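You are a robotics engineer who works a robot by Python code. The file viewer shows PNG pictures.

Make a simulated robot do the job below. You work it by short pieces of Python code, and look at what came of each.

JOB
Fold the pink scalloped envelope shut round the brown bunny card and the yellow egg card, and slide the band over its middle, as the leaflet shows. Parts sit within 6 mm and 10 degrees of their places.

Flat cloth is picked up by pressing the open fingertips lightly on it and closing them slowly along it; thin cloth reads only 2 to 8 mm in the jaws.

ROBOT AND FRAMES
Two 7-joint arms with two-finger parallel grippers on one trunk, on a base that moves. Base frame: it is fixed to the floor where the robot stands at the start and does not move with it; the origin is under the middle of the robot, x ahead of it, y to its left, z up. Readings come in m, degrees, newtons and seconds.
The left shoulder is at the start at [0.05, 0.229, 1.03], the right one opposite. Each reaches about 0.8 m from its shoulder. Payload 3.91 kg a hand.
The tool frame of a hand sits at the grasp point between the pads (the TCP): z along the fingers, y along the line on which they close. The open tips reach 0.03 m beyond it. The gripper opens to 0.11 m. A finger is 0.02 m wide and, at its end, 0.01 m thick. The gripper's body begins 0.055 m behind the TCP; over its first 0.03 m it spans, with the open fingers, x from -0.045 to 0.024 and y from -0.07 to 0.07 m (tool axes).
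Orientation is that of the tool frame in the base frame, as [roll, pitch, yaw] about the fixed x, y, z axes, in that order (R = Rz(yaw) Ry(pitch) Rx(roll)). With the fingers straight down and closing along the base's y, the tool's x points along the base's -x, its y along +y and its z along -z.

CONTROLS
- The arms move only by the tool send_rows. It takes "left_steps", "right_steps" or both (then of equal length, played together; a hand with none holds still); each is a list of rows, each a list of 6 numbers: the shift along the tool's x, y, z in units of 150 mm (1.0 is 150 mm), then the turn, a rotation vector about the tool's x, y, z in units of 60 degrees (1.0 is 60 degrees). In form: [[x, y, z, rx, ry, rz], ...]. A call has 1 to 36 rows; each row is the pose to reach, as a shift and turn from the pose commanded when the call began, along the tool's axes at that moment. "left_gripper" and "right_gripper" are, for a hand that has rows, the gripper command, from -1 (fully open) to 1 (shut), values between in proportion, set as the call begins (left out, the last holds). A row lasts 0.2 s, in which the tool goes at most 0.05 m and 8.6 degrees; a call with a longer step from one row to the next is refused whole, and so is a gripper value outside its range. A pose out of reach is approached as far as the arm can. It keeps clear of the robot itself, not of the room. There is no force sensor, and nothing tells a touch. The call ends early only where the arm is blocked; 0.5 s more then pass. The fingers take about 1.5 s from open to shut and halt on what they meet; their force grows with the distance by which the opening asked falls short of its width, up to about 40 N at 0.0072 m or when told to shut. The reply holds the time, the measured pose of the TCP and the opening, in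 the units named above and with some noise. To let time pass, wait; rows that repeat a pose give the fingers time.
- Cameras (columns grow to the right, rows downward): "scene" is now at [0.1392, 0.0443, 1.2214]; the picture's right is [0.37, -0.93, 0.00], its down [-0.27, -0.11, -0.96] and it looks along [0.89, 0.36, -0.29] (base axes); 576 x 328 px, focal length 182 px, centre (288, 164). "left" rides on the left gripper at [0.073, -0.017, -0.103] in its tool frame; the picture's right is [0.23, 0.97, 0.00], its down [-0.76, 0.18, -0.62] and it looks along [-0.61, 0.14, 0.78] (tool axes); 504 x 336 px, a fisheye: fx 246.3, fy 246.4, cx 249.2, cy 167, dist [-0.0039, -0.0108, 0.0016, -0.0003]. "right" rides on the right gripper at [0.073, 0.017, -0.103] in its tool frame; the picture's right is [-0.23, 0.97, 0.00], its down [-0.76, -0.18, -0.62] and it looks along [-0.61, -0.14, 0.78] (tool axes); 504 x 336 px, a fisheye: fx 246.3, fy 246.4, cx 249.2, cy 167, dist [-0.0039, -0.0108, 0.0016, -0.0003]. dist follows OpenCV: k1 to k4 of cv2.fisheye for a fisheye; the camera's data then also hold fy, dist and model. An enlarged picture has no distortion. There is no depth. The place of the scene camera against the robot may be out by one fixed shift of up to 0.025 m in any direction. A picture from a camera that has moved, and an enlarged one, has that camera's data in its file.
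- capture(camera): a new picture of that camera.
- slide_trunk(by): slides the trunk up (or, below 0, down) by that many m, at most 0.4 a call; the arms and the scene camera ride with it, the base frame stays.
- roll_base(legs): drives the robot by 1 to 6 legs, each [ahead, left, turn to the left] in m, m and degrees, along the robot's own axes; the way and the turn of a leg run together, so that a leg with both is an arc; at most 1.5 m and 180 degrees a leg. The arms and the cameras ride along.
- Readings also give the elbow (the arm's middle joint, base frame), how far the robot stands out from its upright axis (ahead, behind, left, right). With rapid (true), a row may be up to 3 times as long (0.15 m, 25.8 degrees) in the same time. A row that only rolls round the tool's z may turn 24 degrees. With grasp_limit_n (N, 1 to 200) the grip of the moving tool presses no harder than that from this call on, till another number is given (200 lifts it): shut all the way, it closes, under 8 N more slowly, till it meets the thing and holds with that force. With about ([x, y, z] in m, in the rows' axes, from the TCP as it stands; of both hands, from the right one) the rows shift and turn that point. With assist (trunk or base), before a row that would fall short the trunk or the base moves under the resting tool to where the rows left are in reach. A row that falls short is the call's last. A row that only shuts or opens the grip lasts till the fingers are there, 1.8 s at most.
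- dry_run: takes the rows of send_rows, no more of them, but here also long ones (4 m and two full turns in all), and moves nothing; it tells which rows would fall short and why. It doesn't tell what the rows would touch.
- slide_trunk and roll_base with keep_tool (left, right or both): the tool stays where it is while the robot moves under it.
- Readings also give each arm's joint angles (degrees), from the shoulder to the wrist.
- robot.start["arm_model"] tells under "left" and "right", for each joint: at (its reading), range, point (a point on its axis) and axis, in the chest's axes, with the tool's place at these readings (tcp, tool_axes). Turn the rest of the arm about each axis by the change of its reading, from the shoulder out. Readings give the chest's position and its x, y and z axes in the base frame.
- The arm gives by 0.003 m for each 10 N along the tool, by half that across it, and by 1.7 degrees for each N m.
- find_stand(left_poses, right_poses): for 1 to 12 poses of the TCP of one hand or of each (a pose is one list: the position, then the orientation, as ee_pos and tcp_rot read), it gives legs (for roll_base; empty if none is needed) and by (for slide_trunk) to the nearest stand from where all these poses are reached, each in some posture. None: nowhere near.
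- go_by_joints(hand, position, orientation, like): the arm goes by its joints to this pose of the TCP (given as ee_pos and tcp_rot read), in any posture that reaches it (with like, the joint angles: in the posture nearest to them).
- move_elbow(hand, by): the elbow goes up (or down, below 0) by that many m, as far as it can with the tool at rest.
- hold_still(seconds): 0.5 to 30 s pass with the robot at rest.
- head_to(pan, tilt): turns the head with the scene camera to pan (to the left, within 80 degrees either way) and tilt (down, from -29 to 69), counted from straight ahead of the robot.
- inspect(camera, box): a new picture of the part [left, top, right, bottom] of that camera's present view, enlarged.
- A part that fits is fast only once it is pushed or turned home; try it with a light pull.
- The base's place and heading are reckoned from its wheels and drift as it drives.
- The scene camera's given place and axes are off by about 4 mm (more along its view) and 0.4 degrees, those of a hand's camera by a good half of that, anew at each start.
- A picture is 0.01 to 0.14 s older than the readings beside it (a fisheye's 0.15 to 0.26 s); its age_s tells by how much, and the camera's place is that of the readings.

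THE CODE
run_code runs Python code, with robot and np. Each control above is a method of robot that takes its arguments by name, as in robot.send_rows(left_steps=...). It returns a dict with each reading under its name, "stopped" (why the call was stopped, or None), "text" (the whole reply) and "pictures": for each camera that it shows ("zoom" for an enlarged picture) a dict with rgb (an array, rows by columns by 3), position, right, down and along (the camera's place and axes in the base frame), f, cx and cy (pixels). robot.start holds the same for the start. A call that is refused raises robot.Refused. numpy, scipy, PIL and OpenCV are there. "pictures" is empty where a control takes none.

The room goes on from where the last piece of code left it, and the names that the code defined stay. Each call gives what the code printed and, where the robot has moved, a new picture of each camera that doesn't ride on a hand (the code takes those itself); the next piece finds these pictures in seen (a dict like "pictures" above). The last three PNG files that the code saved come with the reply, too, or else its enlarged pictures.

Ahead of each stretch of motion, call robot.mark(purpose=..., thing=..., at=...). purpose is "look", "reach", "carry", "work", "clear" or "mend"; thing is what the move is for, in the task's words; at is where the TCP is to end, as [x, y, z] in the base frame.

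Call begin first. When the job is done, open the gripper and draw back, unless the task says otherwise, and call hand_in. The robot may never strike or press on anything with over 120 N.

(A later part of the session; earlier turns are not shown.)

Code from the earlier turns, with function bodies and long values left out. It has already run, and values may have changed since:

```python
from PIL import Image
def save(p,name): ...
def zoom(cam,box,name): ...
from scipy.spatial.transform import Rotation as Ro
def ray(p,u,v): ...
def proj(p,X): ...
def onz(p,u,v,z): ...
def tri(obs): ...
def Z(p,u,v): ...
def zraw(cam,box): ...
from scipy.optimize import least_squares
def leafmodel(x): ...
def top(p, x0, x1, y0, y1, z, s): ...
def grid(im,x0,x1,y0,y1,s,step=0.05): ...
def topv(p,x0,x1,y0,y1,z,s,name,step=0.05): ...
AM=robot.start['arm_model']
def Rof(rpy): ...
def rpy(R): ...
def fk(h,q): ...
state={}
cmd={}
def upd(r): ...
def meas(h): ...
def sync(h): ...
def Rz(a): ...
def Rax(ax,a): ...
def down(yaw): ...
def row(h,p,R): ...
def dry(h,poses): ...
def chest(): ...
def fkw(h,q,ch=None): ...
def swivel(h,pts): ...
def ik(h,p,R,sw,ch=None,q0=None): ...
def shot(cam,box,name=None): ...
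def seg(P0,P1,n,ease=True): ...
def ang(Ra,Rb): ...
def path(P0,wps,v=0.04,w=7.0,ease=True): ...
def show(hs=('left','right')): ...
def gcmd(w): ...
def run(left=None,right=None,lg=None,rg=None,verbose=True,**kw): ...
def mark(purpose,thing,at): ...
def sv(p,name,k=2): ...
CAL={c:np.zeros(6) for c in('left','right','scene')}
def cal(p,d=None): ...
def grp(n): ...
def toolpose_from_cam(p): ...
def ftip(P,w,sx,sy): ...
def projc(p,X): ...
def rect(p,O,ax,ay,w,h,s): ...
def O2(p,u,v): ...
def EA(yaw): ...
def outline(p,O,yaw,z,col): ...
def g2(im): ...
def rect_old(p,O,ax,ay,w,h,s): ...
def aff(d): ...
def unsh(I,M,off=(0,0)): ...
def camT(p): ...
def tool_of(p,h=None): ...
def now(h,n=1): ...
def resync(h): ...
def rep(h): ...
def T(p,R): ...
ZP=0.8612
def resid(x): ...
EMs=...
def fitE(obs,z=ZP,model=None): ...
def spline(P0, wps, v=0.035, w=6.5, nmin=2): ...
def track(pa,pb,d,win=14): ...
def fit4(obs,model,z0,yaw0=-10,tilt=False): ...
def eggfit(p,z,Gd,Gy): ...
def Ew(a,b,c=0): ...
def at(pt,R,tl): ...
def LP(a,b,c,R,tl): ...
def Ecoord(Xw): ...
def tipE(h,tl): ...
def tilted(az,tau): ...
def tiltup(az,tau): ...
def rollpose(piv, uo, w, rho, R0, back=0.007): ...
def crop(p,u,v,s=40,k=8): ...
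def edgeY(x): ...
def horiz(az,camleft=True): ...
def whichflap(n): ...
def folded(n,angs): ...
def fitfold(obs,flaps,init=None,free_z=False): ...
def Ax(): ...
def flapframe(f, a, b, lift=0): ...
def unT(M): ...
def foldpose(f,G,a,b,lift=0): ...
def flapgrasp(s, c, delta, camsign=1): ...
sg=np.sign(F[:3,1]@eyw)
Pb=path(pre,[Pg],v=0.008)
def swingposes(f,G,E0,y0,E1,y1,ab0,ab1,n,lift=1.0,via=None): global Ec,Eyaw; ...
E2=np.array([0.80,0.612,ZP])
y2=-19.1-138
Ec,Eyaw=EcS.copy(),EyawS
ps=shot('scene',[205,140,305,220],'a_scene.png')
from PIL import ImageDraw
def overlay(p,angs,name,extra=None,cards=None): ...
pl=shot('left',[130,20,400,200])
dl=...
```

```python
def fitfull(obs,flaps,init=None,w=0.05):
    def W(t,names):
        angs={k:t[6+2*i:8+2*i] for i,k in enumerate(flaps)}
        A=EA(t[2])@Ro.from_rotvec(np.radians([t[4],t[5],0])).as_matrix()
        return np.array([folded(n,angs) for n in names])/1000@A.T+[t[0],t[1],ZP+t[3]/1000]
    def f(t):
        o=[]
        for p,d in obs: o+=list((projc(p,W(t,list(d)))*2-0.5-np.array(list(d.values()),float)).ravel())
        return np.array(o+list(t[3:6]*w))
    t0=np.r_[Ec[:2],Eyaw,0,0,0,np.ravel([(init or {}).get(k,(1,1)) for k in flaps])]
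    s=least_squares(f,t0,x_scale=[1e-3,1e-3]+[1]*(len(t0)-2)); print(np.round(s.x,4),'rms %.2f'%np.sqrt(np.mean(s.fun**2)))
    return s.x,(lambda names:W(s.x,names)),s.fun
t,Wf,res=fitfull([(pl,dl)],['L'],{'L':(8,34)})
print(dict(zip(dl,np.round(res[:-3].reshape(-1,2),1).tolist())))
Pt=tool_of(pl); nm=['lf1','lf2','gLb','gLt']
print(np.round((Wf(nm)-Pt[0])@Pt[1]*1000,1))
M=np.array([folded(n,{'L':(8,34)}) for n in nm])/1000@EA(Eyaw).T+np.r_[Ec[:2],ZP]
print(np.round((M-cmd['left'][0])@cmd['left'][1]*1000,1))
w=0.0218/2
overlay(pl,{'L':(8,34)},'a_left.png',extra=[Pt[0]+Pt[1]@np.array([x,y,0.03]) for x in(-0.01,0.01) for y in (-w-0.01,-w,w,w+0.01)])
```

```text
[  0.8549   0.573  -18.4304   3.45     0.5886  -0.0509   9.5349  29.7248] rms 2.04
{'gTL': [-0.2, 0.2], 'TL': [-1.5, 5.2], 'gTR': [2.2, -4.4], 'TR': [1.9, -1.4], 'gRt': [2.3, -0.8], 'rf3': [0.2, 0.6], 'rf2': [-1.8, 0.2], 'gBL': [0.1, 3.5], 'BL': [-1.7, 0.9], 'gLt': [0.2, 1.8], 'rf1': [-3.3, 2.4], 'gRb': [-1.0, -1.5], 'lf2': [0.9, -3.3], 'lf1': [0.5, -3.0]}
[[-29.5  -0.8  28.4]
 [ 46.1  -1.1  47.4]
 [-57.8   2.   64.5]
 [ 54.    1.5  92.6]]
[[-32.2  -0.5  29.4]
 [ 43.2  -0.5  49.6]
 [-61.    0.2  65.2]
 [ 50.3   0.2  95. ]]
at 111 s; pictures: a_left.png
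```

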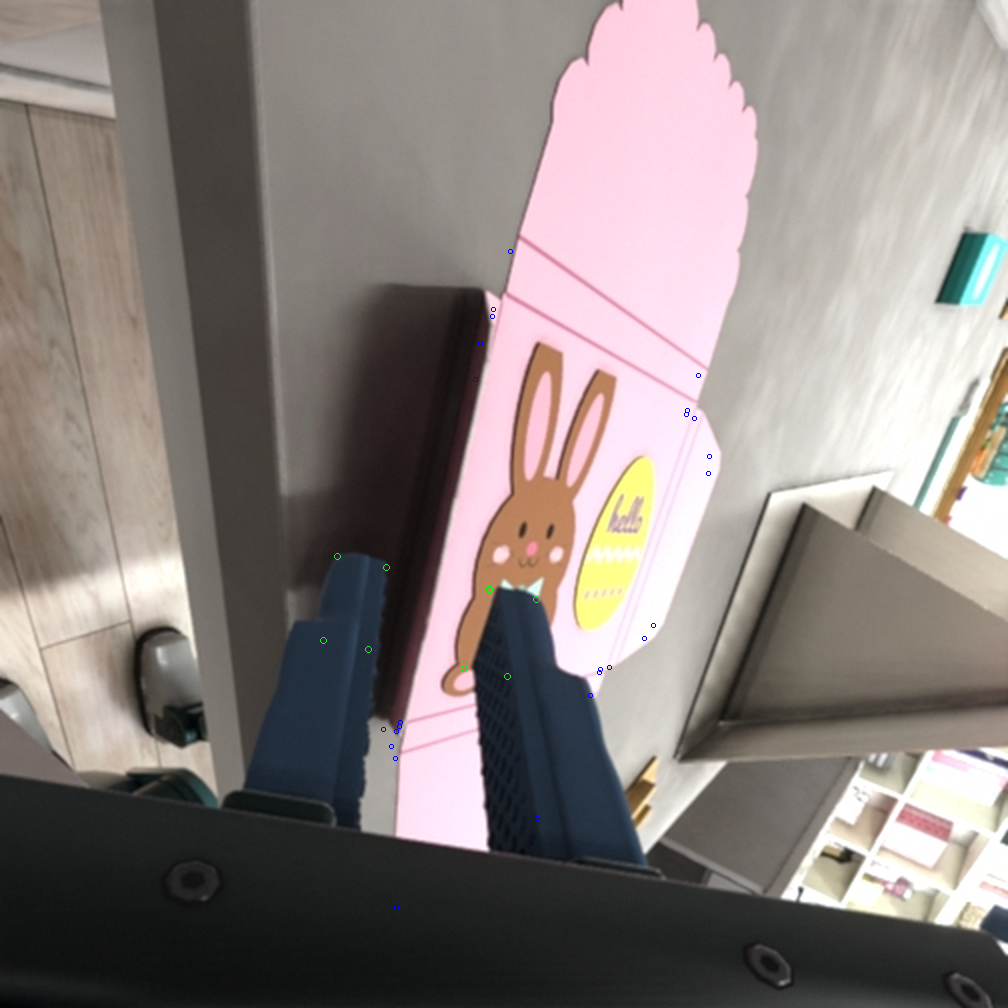

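```python
G1=flapgrasp(22.5,0,15*sg,sg)
Pg=foldpose('L',G1,8,34); print(Pg[0],Pb[-1][0])
r=run(left=path(cmd['left'],[Pg],v=0.008),lg=0.010,grasp_limit_n=15)
r=run(left=[Pg],lg=0.0,grasp_limit_n=15)
pl=shot('left',[130,20,400,200],'a_left.png'); ps=shot('scene',[205,140,305,220]); overlay(ps,{'L':(8,34)},'a_scene.png')
rep('left')
```

```text
[0.8841 0.6911 0.8967] [0.8835 0.6894 0.8964]
t 112.4 chest [0.3095, 0.473, 1.2056]
left p [0.8836 0.6904 0.8952] err mm [-0.5 -0.7 -1.5] rpy [130.8, -10.1, -8.0] rerr [-0.23 -0.1  -0.21] w 0.0093 q [72.7, 48.9, -97.7, 58.5, -33.3, 62.7, -22.2] el [0.6135, 0.8944, 1.1371]
t 113.0 chest [0.3094, 0.4731, 1.2056]
left p [0.8836 0.6905 0.8955] err mm [-0.5 -0.6 -1.2] rpy [130.8, -10.1, -8.0] rerr [-0.23 -0.1  -0.21] w 0.0 q [72.7, 49.0, -97.7, 58.5, -33.3, 62.7, -22.1] el [0.6095, 0.8928, 1.1379]
left cam-pose [0.883  0.6905 0.8966] err mm [-1.  -0.5 -0.1] rerr [-0.22 -0.23 -0.14]
at 113 s; pictures: scene, a_left.png, a_scene.png
```

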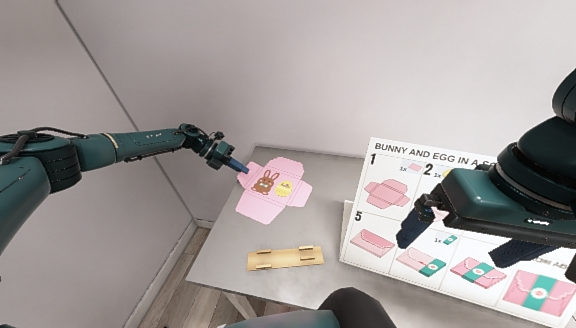

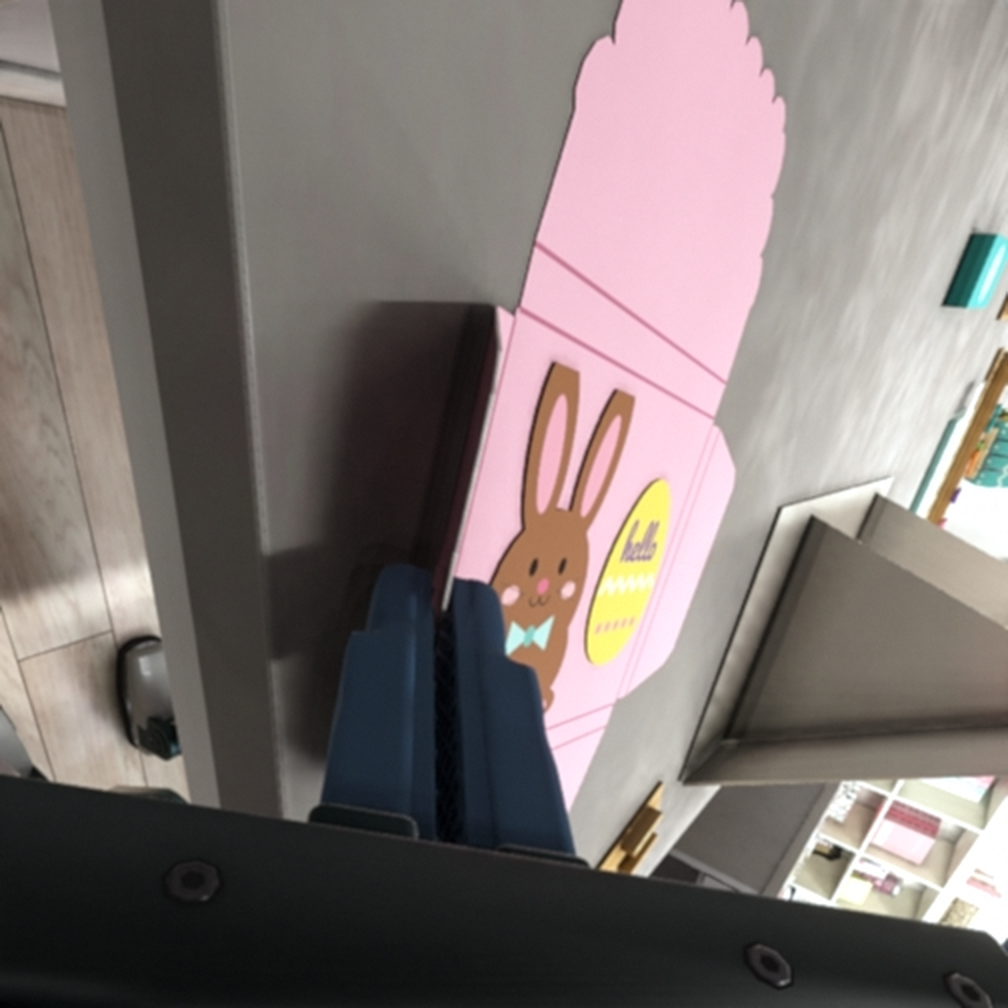

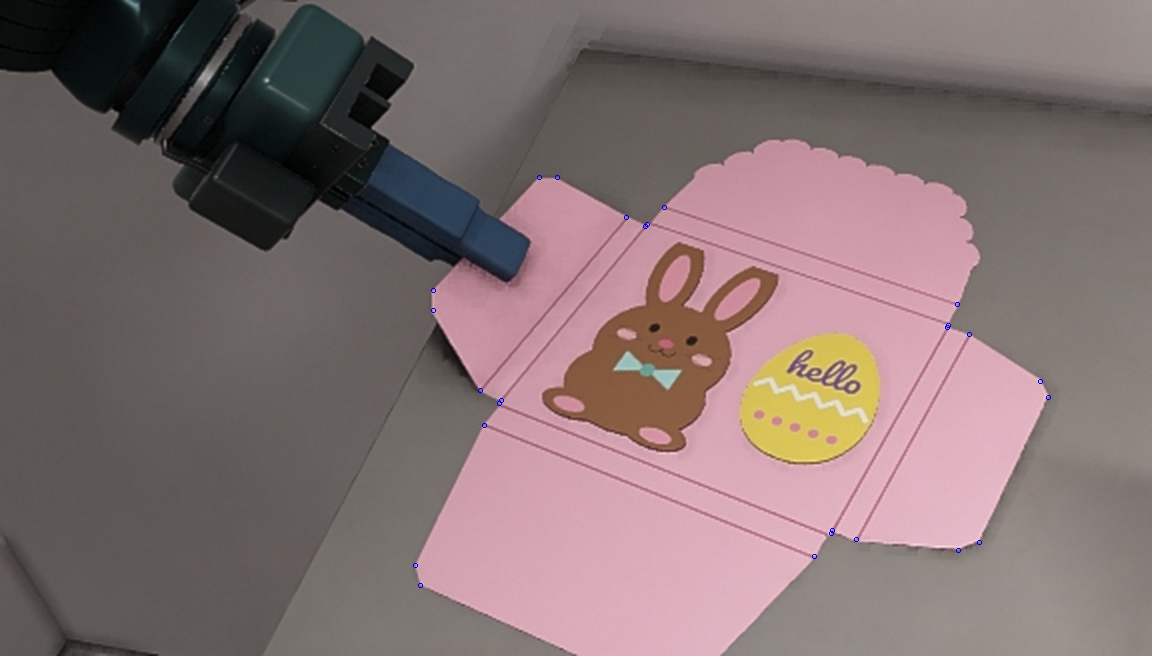

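```python
def bendposes(f,G,ab_list,step=6.0,lift=0.3):
    # eased sweep through a list of (inner, outer) angles
    ab=np.array(ab_list,float); th=np.r_[0,np.cumsum(np.abs(np.diff(ab.sum(1)))+1e-3)]
    n=int(np.ceil(th[-1]/step*1.2)); s=np.arange(1,n+1)/n; s=(0.55*s+0.45*(3*s*s-2*s**3))*th[-1]
    return [foldpose(f,G,np.interp(x,th,ab[:,0]),np.interp(x,th,ab[:,1]),lift) for x in s]
Pc=bendposes('L',G1,[(8,34),(29,58),(30,92)])
print(len(Pc),dry('left',Pc))
print(E2,y2)
Pu=bendposes('L',G1,[(30,92),(12,72)])
Pd=swingposes('L',G1,Ec,Eyaw,E2,y2,(12,72),(12,72),26,lift=0.6)
print(dry('left',(Pc+Pu+Pd)[::2]))
```

```text
17 every row is in reach
[0.8    0.612  0.8612] -157.1
every row is in reach
at 113 s; pictures: scene
```

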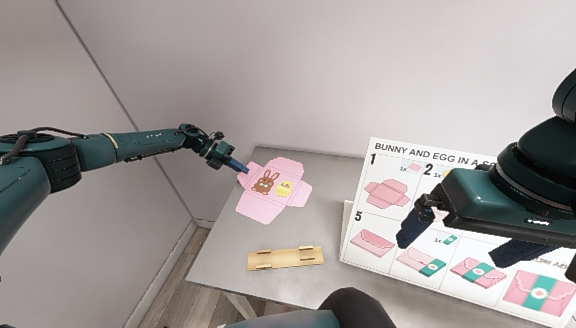

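```python
mark('work','left side flap of the envelope (crease it)',Pc[-1][0])
r=run(left=Pc+[Pc[-1]])
pl=shot('left',[130,20,400,200],'a_left.png'); ps=shot('scene',[205,140,305,220]); overlay(ps,{'L':(30,92)},'a_scene.png')
rep('left')
```

```text
t 116.9 chest [0.3088, 0.4739, 1.202]
left p [0.8615 0.6268 0.9106] err mm [-0.7 -1.1  0.7] rpy [-146.7, -12.9, -27.1] rerr [ 0.25 -0.37  0.16] w 0.0 q [98.3, 24.4, -127.5, 93.5, -116.3, 74.9, 61.5] el [0.681, 0.7772, 1.2338]
left cam-pose [0.8611 0.6276 0.9102] err mm [-1.1 -0.4  0.3] rerr [ 0.26 -0.35  0.06]
at 117 s; pictures: scene, a_left.png, a_scene.png
```

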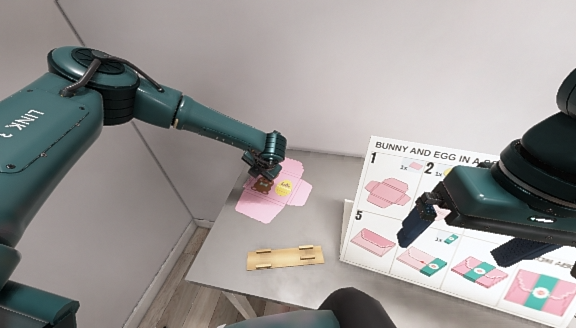

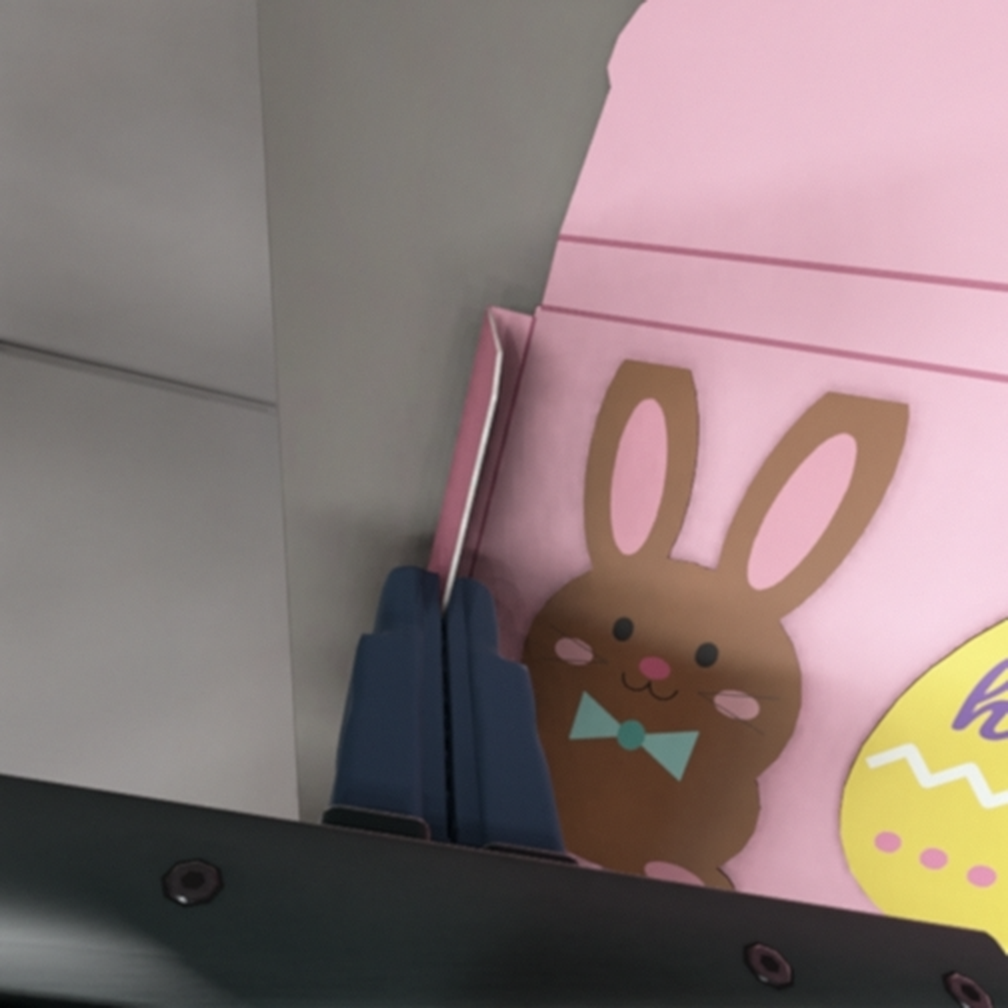

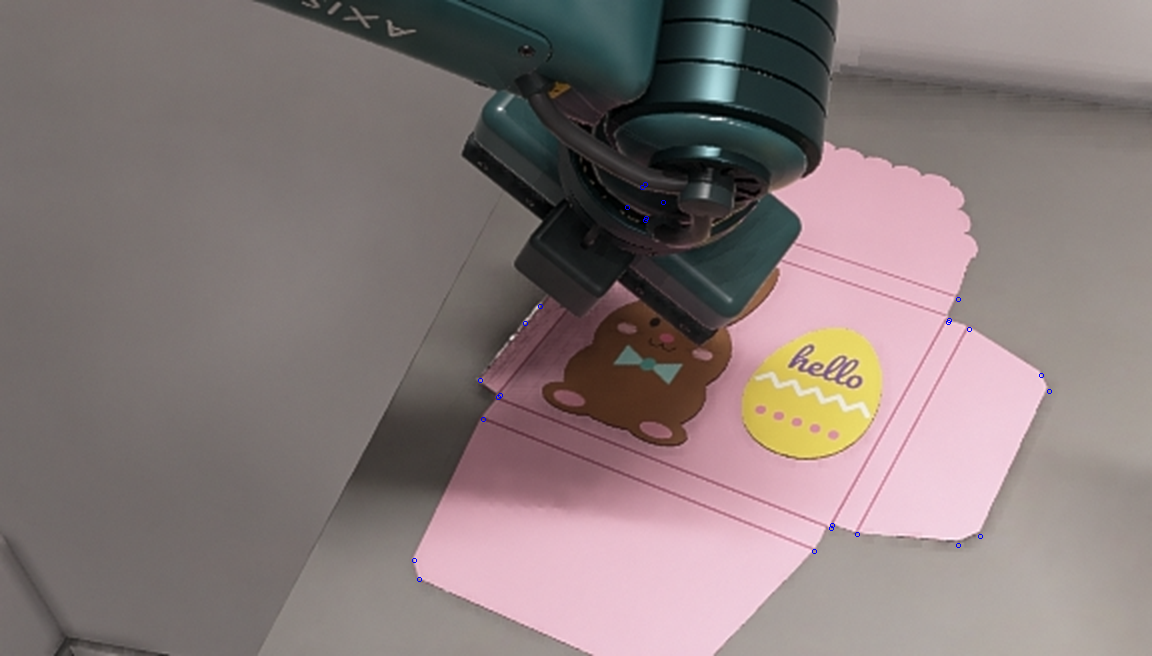

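```python
pl2=shot('left',[230,40,310,120],'a_left.png'); ps2=shot('scene',[235,168,275,208],'a_scene.png'); pl3=shot('left',[220,10,480,220],'a_left3.png')
```

```text
at 117 s; pictures: a_left.png, a_scene.png, a_left3.png
```

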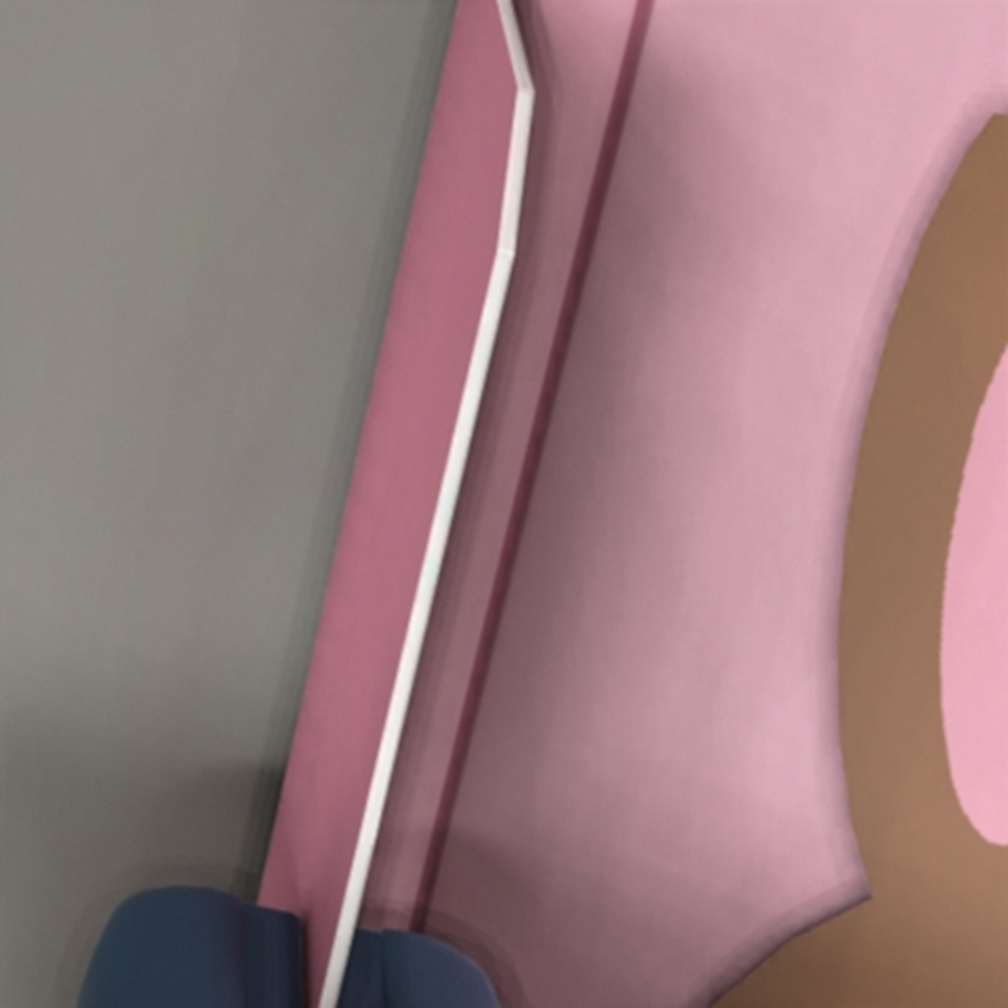

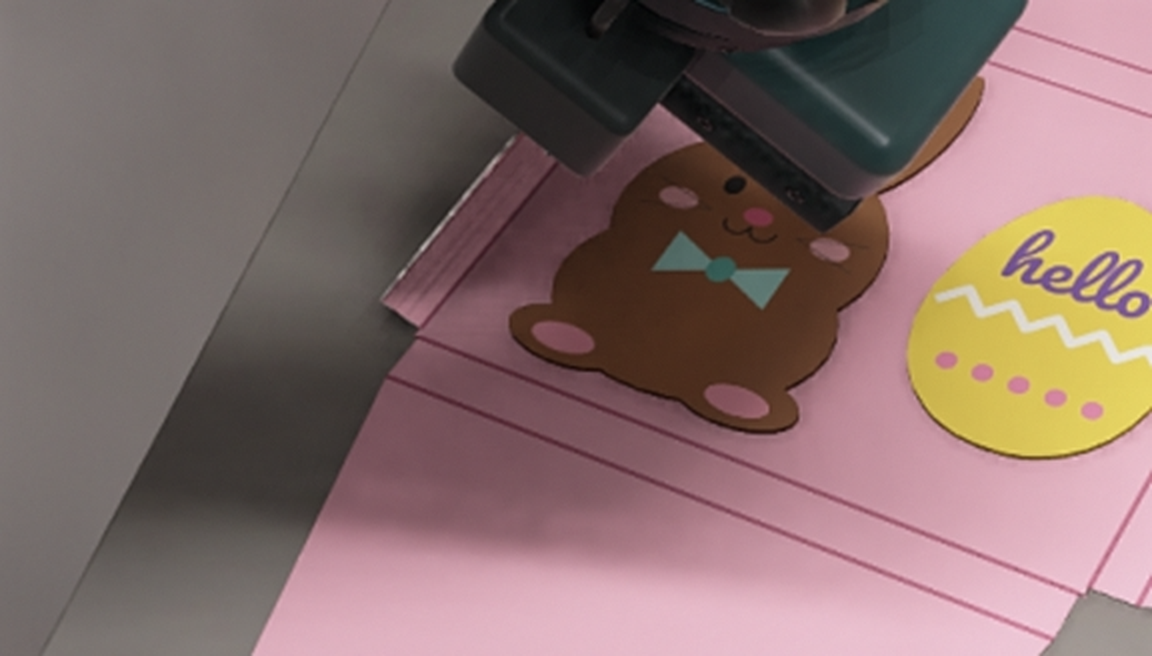

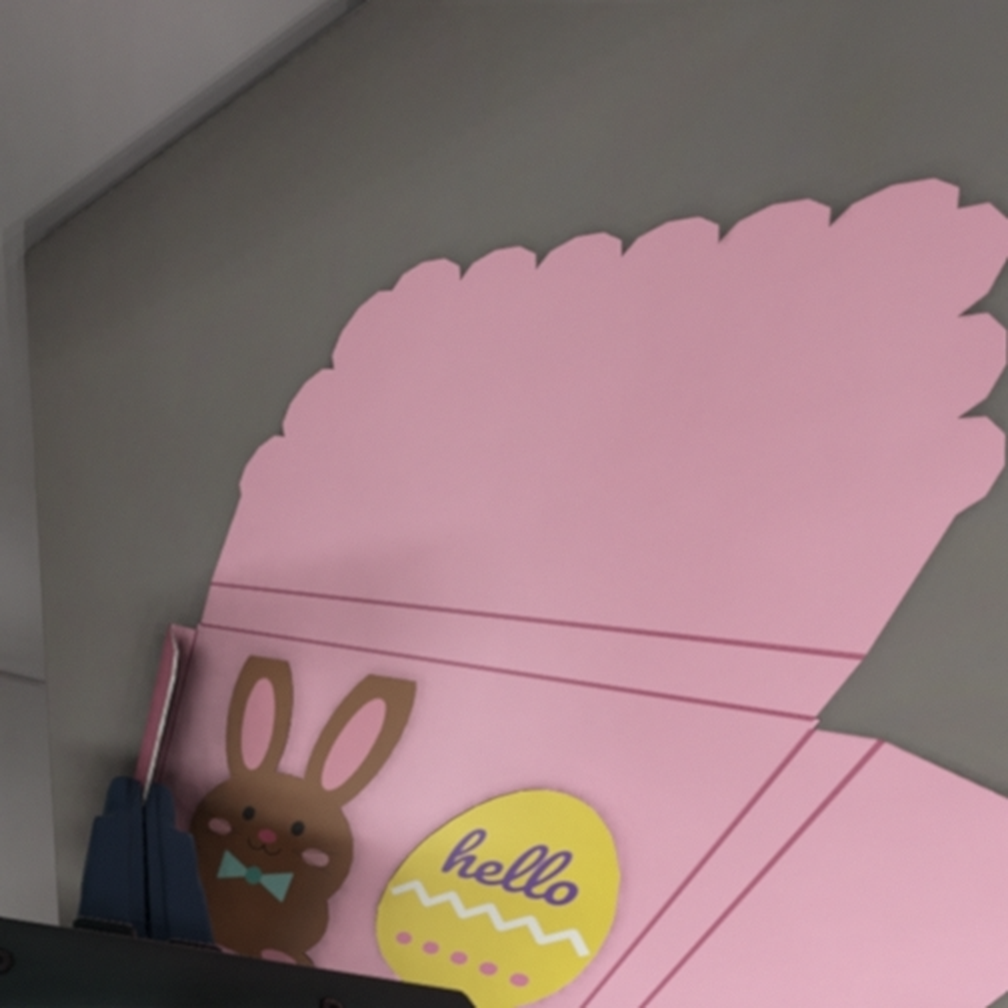

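```python
o1=(pl,{'gTL':(559,237),'gLt':(490,308),'iLt':(534,316),'lf3':(501,352)})
o2=(pl2,{'lf3':(527,90),'lf2':(506,252)})
o3=(pl3,{'gTL':(212,583),'gTR':(864,657),'iRt':(813,729),'gRt':(884,741),'gLt':(172,625),'iLt':(196,629)})
o4=(ps2,{'gLb':(383,301),'iLb':(417,328),'gBL':(387,376),'gBR':(1052,639),'iRb':(1090,590)})
o5=(ps,{'bf3':(414,560),'bf2':(419,579),'gRt':(967,328),'gTR':(957,298)})
t,Wf,res=fitfull([o1,o2,o3],['L','R'],{'L':(30,92)}); print(np.round(res[:-3].reshape(-1,2),1).tolist())
t,Wf,res=fitfull([o1,o2,o3,o4,o5],['L','R'],{'L':(30,92)}); print(np.round(res[:-3].reshape(-1,2),1).tolist())
# gusset direction alone, from two views
A,_=tri([O2(pl,490,308),O2(pl3,172,625)]) if False else (None,None)
pi=onz(*O2(ps2,417,328),ZP); print('iLb',Ecoord(pi))
for a in (20,30,40,50): print(a,projc(ps2,pi+EA(Eyaw)@np.array([-np.cos(np.radians(a)),0,np.sin(np.radians(a))])*0.01)*2-0.5)
```

```text
[  0.8548   0.5696 -18.7923   0.9929   0.0149   0.2625   9.8707 111.4066   2.7458   1.    ] rms 0.90
[[1.7, -1.4], [-1.0, -0.0], [0.3, 1.0], [-1.3, 0.5], [0.3, 1.7], [0.0, -1.6], [-0.1, -1.0], [-0.2, -0.5], [0.2, 0.7], [-0.0, -0.2], [-2.1, -0.6], [0.4, 0.7]]
[  0.8553   0.5719 -19.8682  -1.0051   1.4309  -1.204   16.5529 106.6844  10.2793   1.    ] rms 5.68
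[[2.3, -4.5], [-0.6, -5.3], [0.7, -2.9], [-1.5, 1.2], [-0.3, 4.4], [-1.2, 2.9], [0.2, -2.8], [-6.1, 6.0], [-8.8, 7.0], [-3.8, 7.1], [-1.9, -3.7], [0.7, -1.5], [10.5, -0.7], [17.3, -3.9], [13.7, -2.9], [-2.3, -7.6], [-2.1, -11.3], [4.6, -3.7], [4.3, -3.5], [4.6, -9.7], [3.4, -7.3]]
iLb [-76.957  -57.4523   0.7   ]
20 [376.0514 302.0328]
30 [377.7845 298.0715]
40 [380.7202 295.0057]
50 [384.7759 292.935 ]
at 117 s; pictures: none, as the robot has not moved
```

```python
class Env:
    def __init__(s,E,y): s.v=(np.r_[E[:2],ZP],y)
    def __enter__(s):
        global Ec,Eyaw; s.k=(Ec,Eyaw); Ec,Eyaw=s.v
    def __exit__(s,*a):
        global Ec,Eyaw; Ec,Eyaw=s.k
def ikt(h,P,q0,ch=None,wlim=0.02):
    rg=np.array(AM[h]['range']); mid=rg.mean(1); hw=(rg[:,1]-rg[:,0])/2
    def f(q):
        pp,RR,_=fkw(h,q,ch)
        return np.r_[(pp-P[0])*1000,Ro.from_matrix(RR.T@P[1]).as_rotvec()*200,(q-q0)*0.01,((q-mid)/hw)**8*wlim*10]
    s=least_squares(f,np.clip(q0,rg[:,0]+0.1,rg[:,1]-0.1),bounds=(rg[:,0],rg[:,1]),max_nfev=40)
    return s.x,np.linalg.norm(s.fun[:6])
def track(h,poses,q0,ch=None,show_=4):
    q=np.array(q0,float); out=[]; E=[]
    for P in poses: q,e=ikt(h,P,q,ch); out.append(q); E.append(e)
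    out=np.array(out); rg=np.array(AM[h]['range'])
    print('max err %.1f at %d/%d'%(max(E),np.argmax(E),len(E)),'margins',np.round(np.minimum(out-rg[:,0],rg[:,1]-out).min(0)),'end',np.round(q))
    return out
def overh(P):
    return [round(float((lambda w:(w[1]-edgeY(w[0]))*1000)(P[0]+P[1]@np.array([x,0,0.03]))),1) for x in(-0.01,0.01)]
qL=state['left_joint angles']
Pu=bendposes('L',G1,[(30,92),(10,70)]); Pd=swingposes('L',G1,Ec,Eyaw,E2,y2,(10,70),(10,70),26,lift=0.6)
qs=track('left',Pu+Pd,qL); q2=qs[-1]
with Env(E2,y2):
    Prel=foldpose('L',G1,10,70)
    for cs in (1,-1):
        GR=flapgrasp(22,-18,-15,cs); Pg=foldpose('R',GR,0,0); pre=(Pg[0]-Pg[1][:,2]*0.035,Pg[1])
        print('cs',cs,'overhang',overh(Pg),'x',np.round(Pg[1][:,0],2),'ang from release',ang(Prel[1],Pg[1]))
        up=(Prel[0]-Prel[1][:,2]*0.04,Prel[1]); mid=foldpose('R',GR,0,70,lift=50)
        way=spline(Prel,[up,mid,(pre[0]+[0,0,0.01],pre[1]),Pg])
        qs=track('left',way,q2)
        qs=track('left',bendposes('R',GR,[(0,0),(28,30),(30,92),(10,70)],step=10),qs[-1])
        qs=track('left',swingposes('R',GR,E2,y2,np.array([0.80,0.60,ZP]),-67,(10,70),(10,70),12),qs[-1])
```

```text
max err 0.0 at 21/35 margins [72. 36. 21. 36. 49. 25. 62.] end [  85.   14. -103.   55.  -76.   90. -110.]
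cs 1 overhang [15.6, 2.2] x [-0.79 -0.61  0.  ] ang from release 103.23839622772998
max err 121.4 at 22/23 margins [16.  0.  0. 21. 54. 21.  0.] end [ 154.  147. -147.  103.  -66.   68. -169.]
max err 254.0 at 13/20 margins [ 7.  0.  0.  3. 31. 15.  5.] end [ 162.  147. -147.  132. -118.   91. -146.]
max err 252.1 at 11/12 margins [ 9.  0.  0.  0. 41. 15. 31.] end [ 157.  147. -147.  144. -115.  100.  -46.]
cs -1 overhang [2.2, 15.6] x [0.79 0.61 0.  ] ang from release 180.0
max err 0.0 at 37/47 margins [75. 36. 26. 21. 54. 21. 61.] end [  55.   69. -117.   87.   55.   60.  -82.]
max err 0.0 at 5/20 margins [70. 52. 16. 24. 79. 24. 55.] end [  95.   63. -117.  118.   64.  -58.  -87.]
max err 0.0 at 3/12 margins [76. 53. 31. 18. 89. 20. 91.] end [  83.   30. -103.  110.   75.  -95.   23.]
at 117 s; pictures: none, as the robot has not moved
```

```python
CALD=[('bentL',[o1,o2,o3,o4,o5])]
E2=np.array([0.80,0.618,ZP])
Pu=bendposes('L',G1,[(30,92),(11,70)]); Pd=swingposes('L',G1,Ec,Eyaw,E2,y2,(11,70),(10,68),26,lift=0.5)
mark('work','left side flap of the envelope (ease it back)',Pu[-1][0])
r=run(left=Pu,verbose=False)
mark('carry','envelope (turn its right flap to the table edge)',Pd[-1][0])
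r=run(left=Pd+[Pd[-1]])
Ec,Eyaw=E2.copy(),y2
pl=shot('left',[130,20,400,200]); overlay(pl,{'L':(10,68)},'a_left.png'); ps=shot('scene',[195,145,295,225]); overlay(ps,{'L':(10,68)},'a_scene.png')
rep('left')
```

```text
t 124.9 chest [0.3086, 0.4743, 1.211]
left p [0.8451 0.532  0.9131] err mm [ 0.8 -1.  -0.4] rpy [167.6, -14.9, -154.0] rerr [-0.11  0.21 -0.09] w 0.0 q [83.8, 12.5, -104.2, 52.6, -75.4, 90.6, -110.7] el [0.6883, 0.7109, 1.1754]
left cam-pose [0.8447 0.5337 0.9136] err mm [0.4 0.7 0.1] rerr [-0.19  0.25  0.  ]
at 125 s; pictures: scene, a_left.png, a_scene.png
```

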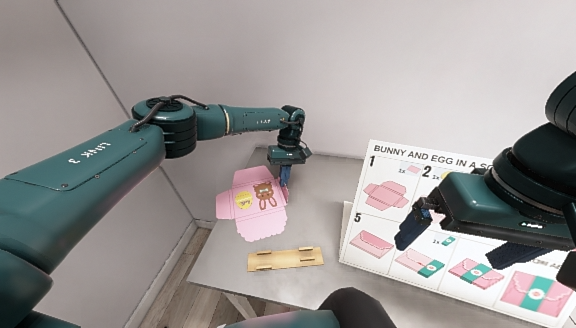

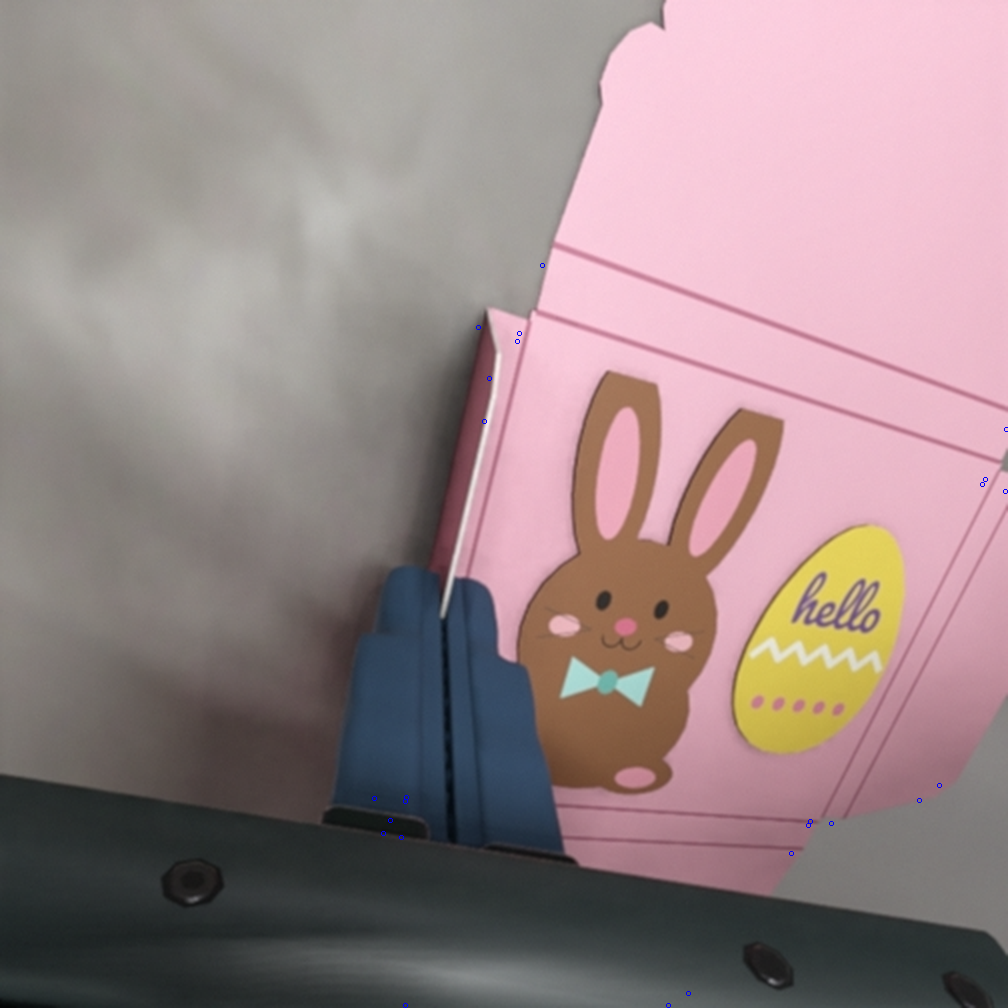

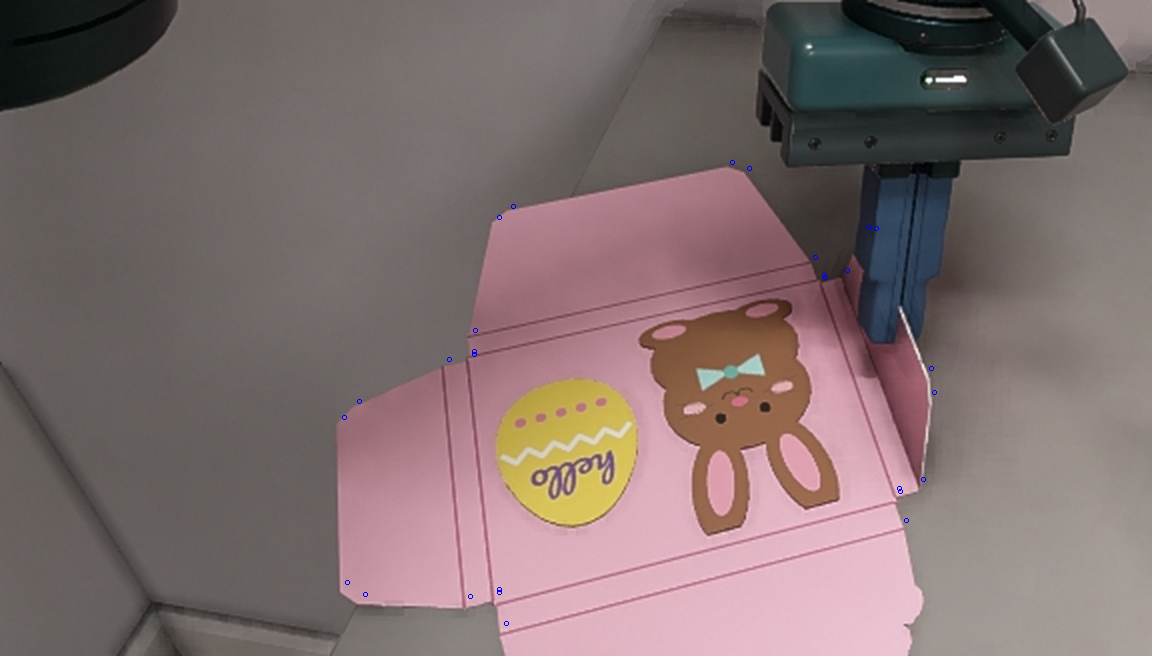

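```python
ps=shot('scene',[205,160,300,250],'a_scene.png'); pl=shot('left',[200,0,440,200],'a_left.png'); ps2=shot('scene',[265,160,305,200],'a_scene2.png')
```

```text
at 125 s; pictures: a_scene.png, a_left.png, a_scene2.png
```

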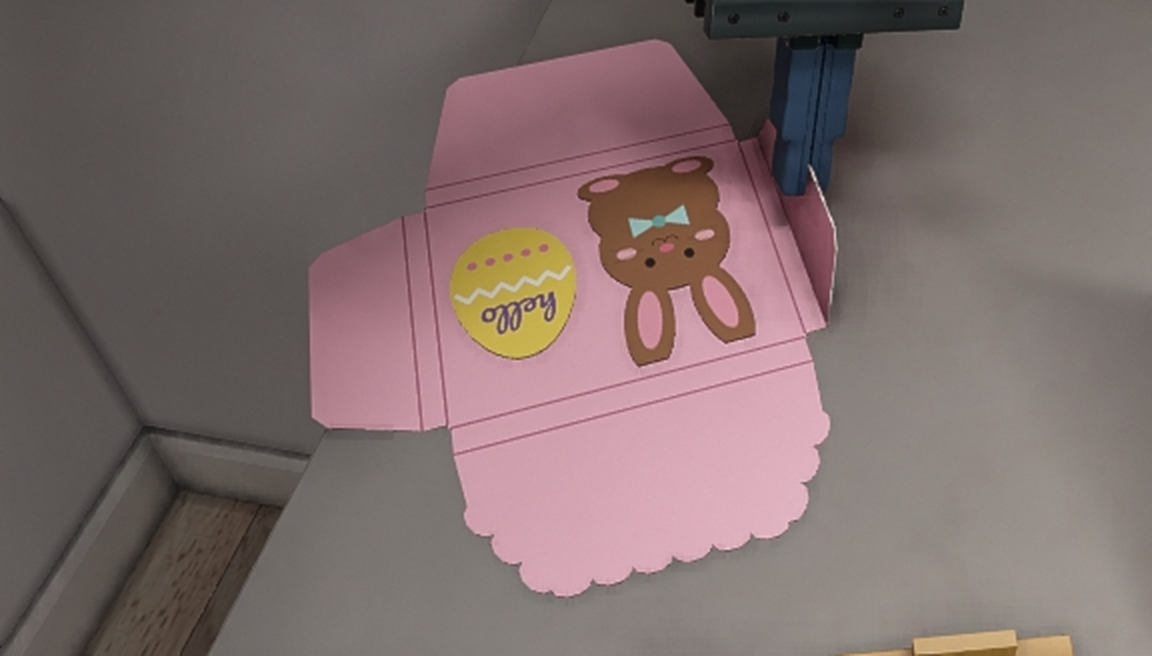

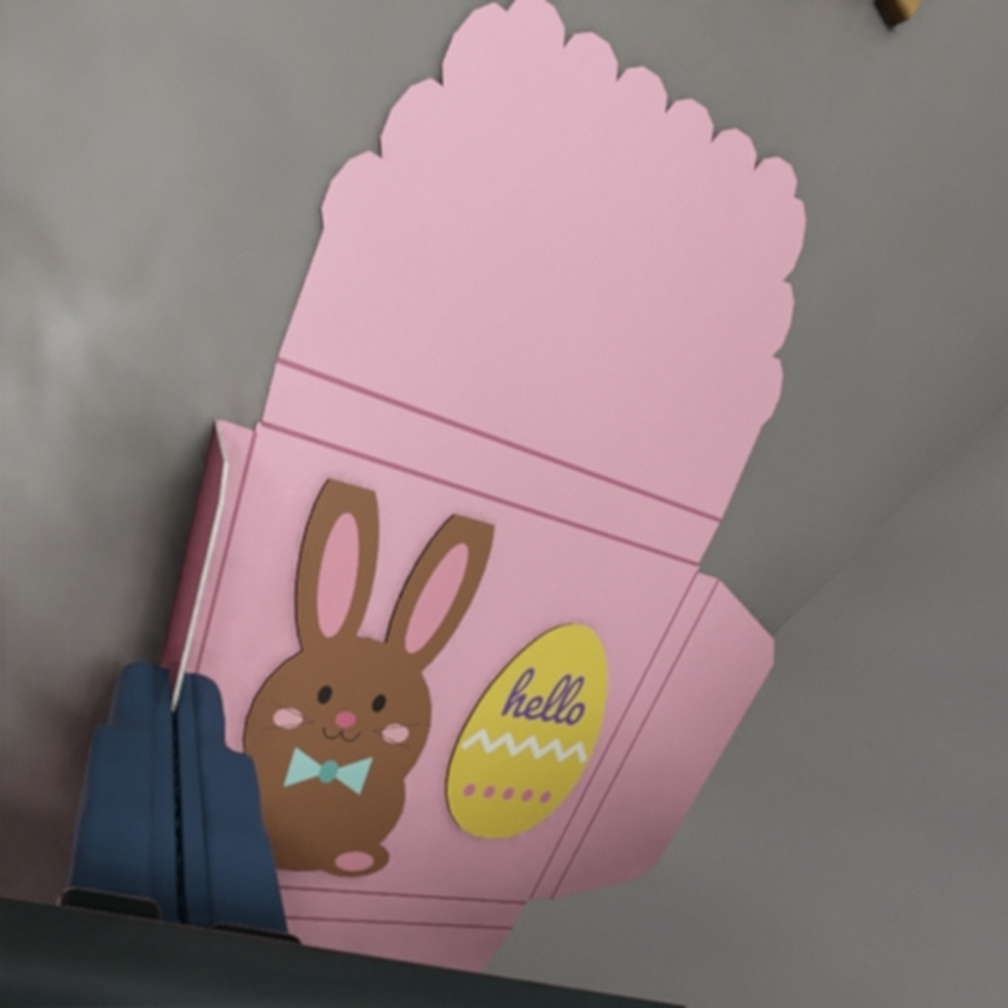

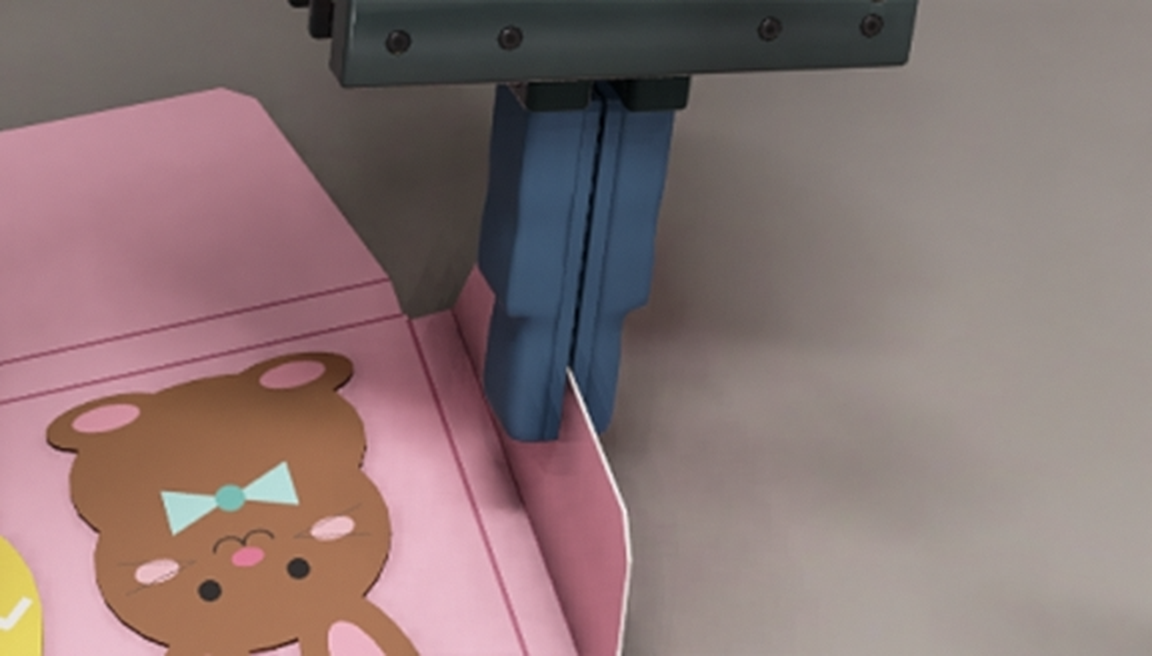

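```python
s1=(ps,{'gBR':(427,190),'gBL':(728,124),'iRb':(426,210),'gRb':(403,216),'rf0':(322,254),'rf1':(309,268),'rf2':(311,416),'rf3':(329,428),'gRt':(423,431),'iRt':(448,426),'gTR':(455,455),'gTL':(811,363),'iLt':(807,331),'gLt':(827,327),'lf3':(837,249),'lf2':(834,227),'bf0':(447,88),'bf1':(460,79),'bf2':(654,39),'bf3':(670,44),'iLb':(739,141),'gLb':(757,138)})
s2=(pl,{'gTL':(279,359),'gTR':(720,521),'iLt':(256,429),'gLt':(217,420),'lf3':(225,458),'lf2':(222,490),'iRt':(697,572),'gRt':(720,579),'rf3':(773,638),'rf2':(774,661),'rf1':(658,864),'rf0':(643,876),'gRb':(551,899),'iRb':(530,900),'gBR':(511,928)})
s3=(ps2,{'iLb':(411,320),'gLb':(452,309),'gBL':(389,279),'bf2':(222,88),'bf3':(257,97),'lf2':(625,510),'lf3':(630,562)})
t,Wf,res=fitfull([s1],['L','R'],{'L':(10,68)},w=3)
t,Wf,res=fitfull([s2],['L','R'],{'L':(10,68)},w=0.05)
ppre={'position': np.array([0.9574, 0.7924, 0.985 ]), 'right': np.array([ 0.0019, -0.6567,  0.7542]), 'down': np.array([-0.7885,  0.4628,  0.4051]), 'along': np.array([-0.6151, -0.5955, -0.5168]), 'f': 347.6, 'cx': 213.4, 'cy': 366.3,'cam':'left'}
dpre={k:v for k,v in dl.items() if k not in('TL','TR','BL')}
ST=[dict(obs=[(ppre,dpre)],E=(0.853,0.572,-19),ang={'L':(8,34),'R':(1,1)},same=1),
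    dict(obs=[o1,o2,o3,o4,o5],E=(0.853,0.572,-19),ang={'L':(30,92),'R':(1,1)}),
    dict(obs=[s1,s2,s3],E=(0.797,0.62,-157),ang={'L':(10,68),'R':(1,1)})]
def joint(ST,freescale=True,cams=('scene','left')):
    idx={}; x0=[]; sc=[]
    def add(k,v,s): idx[k]=slice(len(x0),len(x0)+len(v)); x0.extend(v); sc.extend(s)
    for c in cams: add(c,CAL[c],[1e-3]*6)
    add('scale',[1,1],[0.01,0.01])
    for i,S in enumerate(ST):
        add(('E',i),list(S['E'])+[0,0,0],[1e-3,1e-3,1,1,1,1]); add(('h',i),[0]*6,[1e-3]*6); add(('s',i),[0]*6,[1e-3]*6)
        for k,v in S['ang'].items(): add((k,i),v,[1,1])
    def f(x):
        o=[]
        for i,S in enumerate(ST):
            t=x[idx[('E',i)]]; angs={k:x[idx[(k,i)]] for k in S['ang']}
            A=EA(t[2])@Ro.from_rotvec(np.radians([t[4],t[5],0])).as_matrix()
            for p,d in S['obs']:
                W=np.array([folded(n,angs) for n in d])*np.r_[x[idx['scale']],1]/1000@A.T+[t[0],t[1],ZP+t[3]/1000]
                dd=x[idx[p['cam']]]+x[idx[('s' if p['cam']=='scene' else 'h',i)]]
                o+=list((proj(cal(p,dd),W)*2-0.5-np.array(list(d.values()),float)).ravel()/(1.2 if p['f']<3000 else 2))
            o+=[(t[3]-0.3)/0.5,t[4]/0.2,t[5]/0.4]+list(x[idx[('h',i)]]/np.r_[[0.0008]*3,[0.002]*3])+list(x[idx[('s',i)]]/np.r_[[0.0004]*3,[0.0005]*3])
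            for k,v in S['ang'].items(): o+=list((angs[k]-v)/10)
        for c in cams: o+=list(x[idx[c]]/(np.r_[[0.012]*3,[0.006]*3] if c=='scene' else np.r_[[0.002,0.002,0.003],[0.004]*3]))
        o+=list((x[idx['scale']]-1)/(0.02 if freescale else 1e-5))
        return np.array(o)
    s=least_squares(f,x0,x_scale=sc); sd=np.sqrt(np.diag(np.linalg.pinv((s.jac*sc).T@(s.jac*sc))))*sc
    print('rms',np.sqrt(np.mean(s.fun**2)))
    for k in idx: print(k,np.round(s.x[idx[k]],4),'+-',np.round(sd[idx[k]],4)) if not(isinstance(k,tuple) and k[0]=='s') else None
    return {k:s.x[v] for k,v in idx.items()}
J=joint(ST); J0=joint(ST,False)
```

```text
[   0.7961    0.6192 -156.7796   -0.1418   -0.4612   -0.0526    1.6868   76.3975    1.11      0.3225] rms 0.94
[   0.7945    0.6182 -157.5753   -0.6825   -0.8268   -1.4926  -35.9883  114.7563    0.7083   -0.3358] rms 1.79
rms 1.0628191713221098
scene [0.0001 0.011  0.0082 0.0003 0.0037 0.0001] +- [0.0021 0.0018 0.0041 0.0028 0.0031 0.0027]
left [-0.0007  0.0014  0.0034  0.0007 -0.0037 -0.0041] +- [0.0008 0.0008 0.0014 0.0022 0.0029 0.0028]
scale [1.0037 1.0044] +- [0.0067 0.0067]
('E', 0) [  0.8531   0.5738 -18.2473   0.5393   0.3626   0.483 ] +- [0.0013 0.0014 0.1967 0.4674 0.1564 0.2336]
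('h', 0) [-0.0005 -0.0002  0.0003 -0.0012  0.0002 -0.0016] +- [0.0007 0.0008 0.0008 0.0019 0.0019 0.0019]
('L', 0) [10.9473 28.3164] +- [2.248  2.5033]
('R', 0) [0.43   0.9141] +- [3.2579 3.511 ]
('E', 1) [  0.8528   0.5709 -18.7808   0.4768   0.0354   0.5877] +- [0.0008 0.0008 0.1821 0.4374 0.1393 0.2119]
('h', 1) [ 0.0002  0.0001  0.0001 -0.0009 -0.001   0.0016] +- [0.0008 0.0008 0.0007 0.0019 0.0019 0.0018]
('L', 1) [24.4723 97.1394] +- [2.6563 2.6767]
('R', 1) [1.8314 1.    ] +- [ 1.6724 10.    ]
('E', 2) [   0.7969    0.6175 -157.0305    0.0829   -0.3988    0.0195] +- [0.0008 0.0009 0.1738 0.4352 0.1254 0.1845]
('h', 2) [ 0.0001  0.0003 -0.0002  0.0023 -0.0001 -0.0011] +- [0.0008 0.0008 0.0007 0.0018 0.0018 0.0018]
('L', 2) [ 4.0402 73.4708] +- [1.8308 1.8767]
('R', 2) [ 1.409 -0.181] +- [1.8026 2.0955]
rms 1.0638706990757412
scene [-0.0002  0.0108  0.0106 -0.0004  0.0038 -0.    ] +- [0.002  0.0015 0.0008 0.0025 0.0031 0.0027]
left [-0.0006  0.0013  0.0041  0.0005 -0.0036 -0.004 ] +- [0.0008 0.0008 0.0008 0.0021 0.0028 0.0028]
scale [1. 1.] +- [0. 0.]
('E', 0) [  0.8531   0.5742 -18.2595   0.5789   0.3602   0.4946] +- [0.0013 0.0012 0.1957 0.4635 0.1564 0.2326]
('h', 0) [-0.0005 -0.0003  0.0004 -0.0011  0.0001 -0.0016] +- [0.0007 0.0008 0.0008 0.0019 0.0019 0.0019]
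('L', 0) [10.9039 28.2515] +- [2.2402 2.4935]
('R', 0) [0.4959 0.8491] +- [3.2475 3.5   ]
('E', 1) [  0.8528   0.5711 -18.7787   0.4701   0.0457   0.5703] +- [0.0008 0.0008 0.1816 0.4372 0.1362 0.204 ]
('h', 1) [ 0.0003  0.0002  0.     -0.001  -0.0009  0.0017] +- [0.0008 0.0008 0.0007 0.0019 0.0019 0.0018]
('L', 1) [24.2288 97.4633] +- [2.6256 2.6228]
('R', 1) [1.7993 1.    ] +- [ 1.6652 10.    ]
('E', 2) [   0.7971    0.6174 -157.0335    0.091    -0.4107    0.0223] +- [0.0008 0.0008 0.1737 0.4347 0.1241 0.184 ]
('h', 2) [ 0.0002  0.0003 -0.0001  0.0022 -0.     -0.0011] +- [0.0008 0.0008 0.0007 0.0018 0.0018 0.0018]
('L', 2) [ 3.7548 73.7273] +- [1.7496 1.8048]
('R', 2) [ 1.4195 -0.1936] +- [1.7965 2.0879]
at 125 s; pictures: none, as the robot has not moved
```

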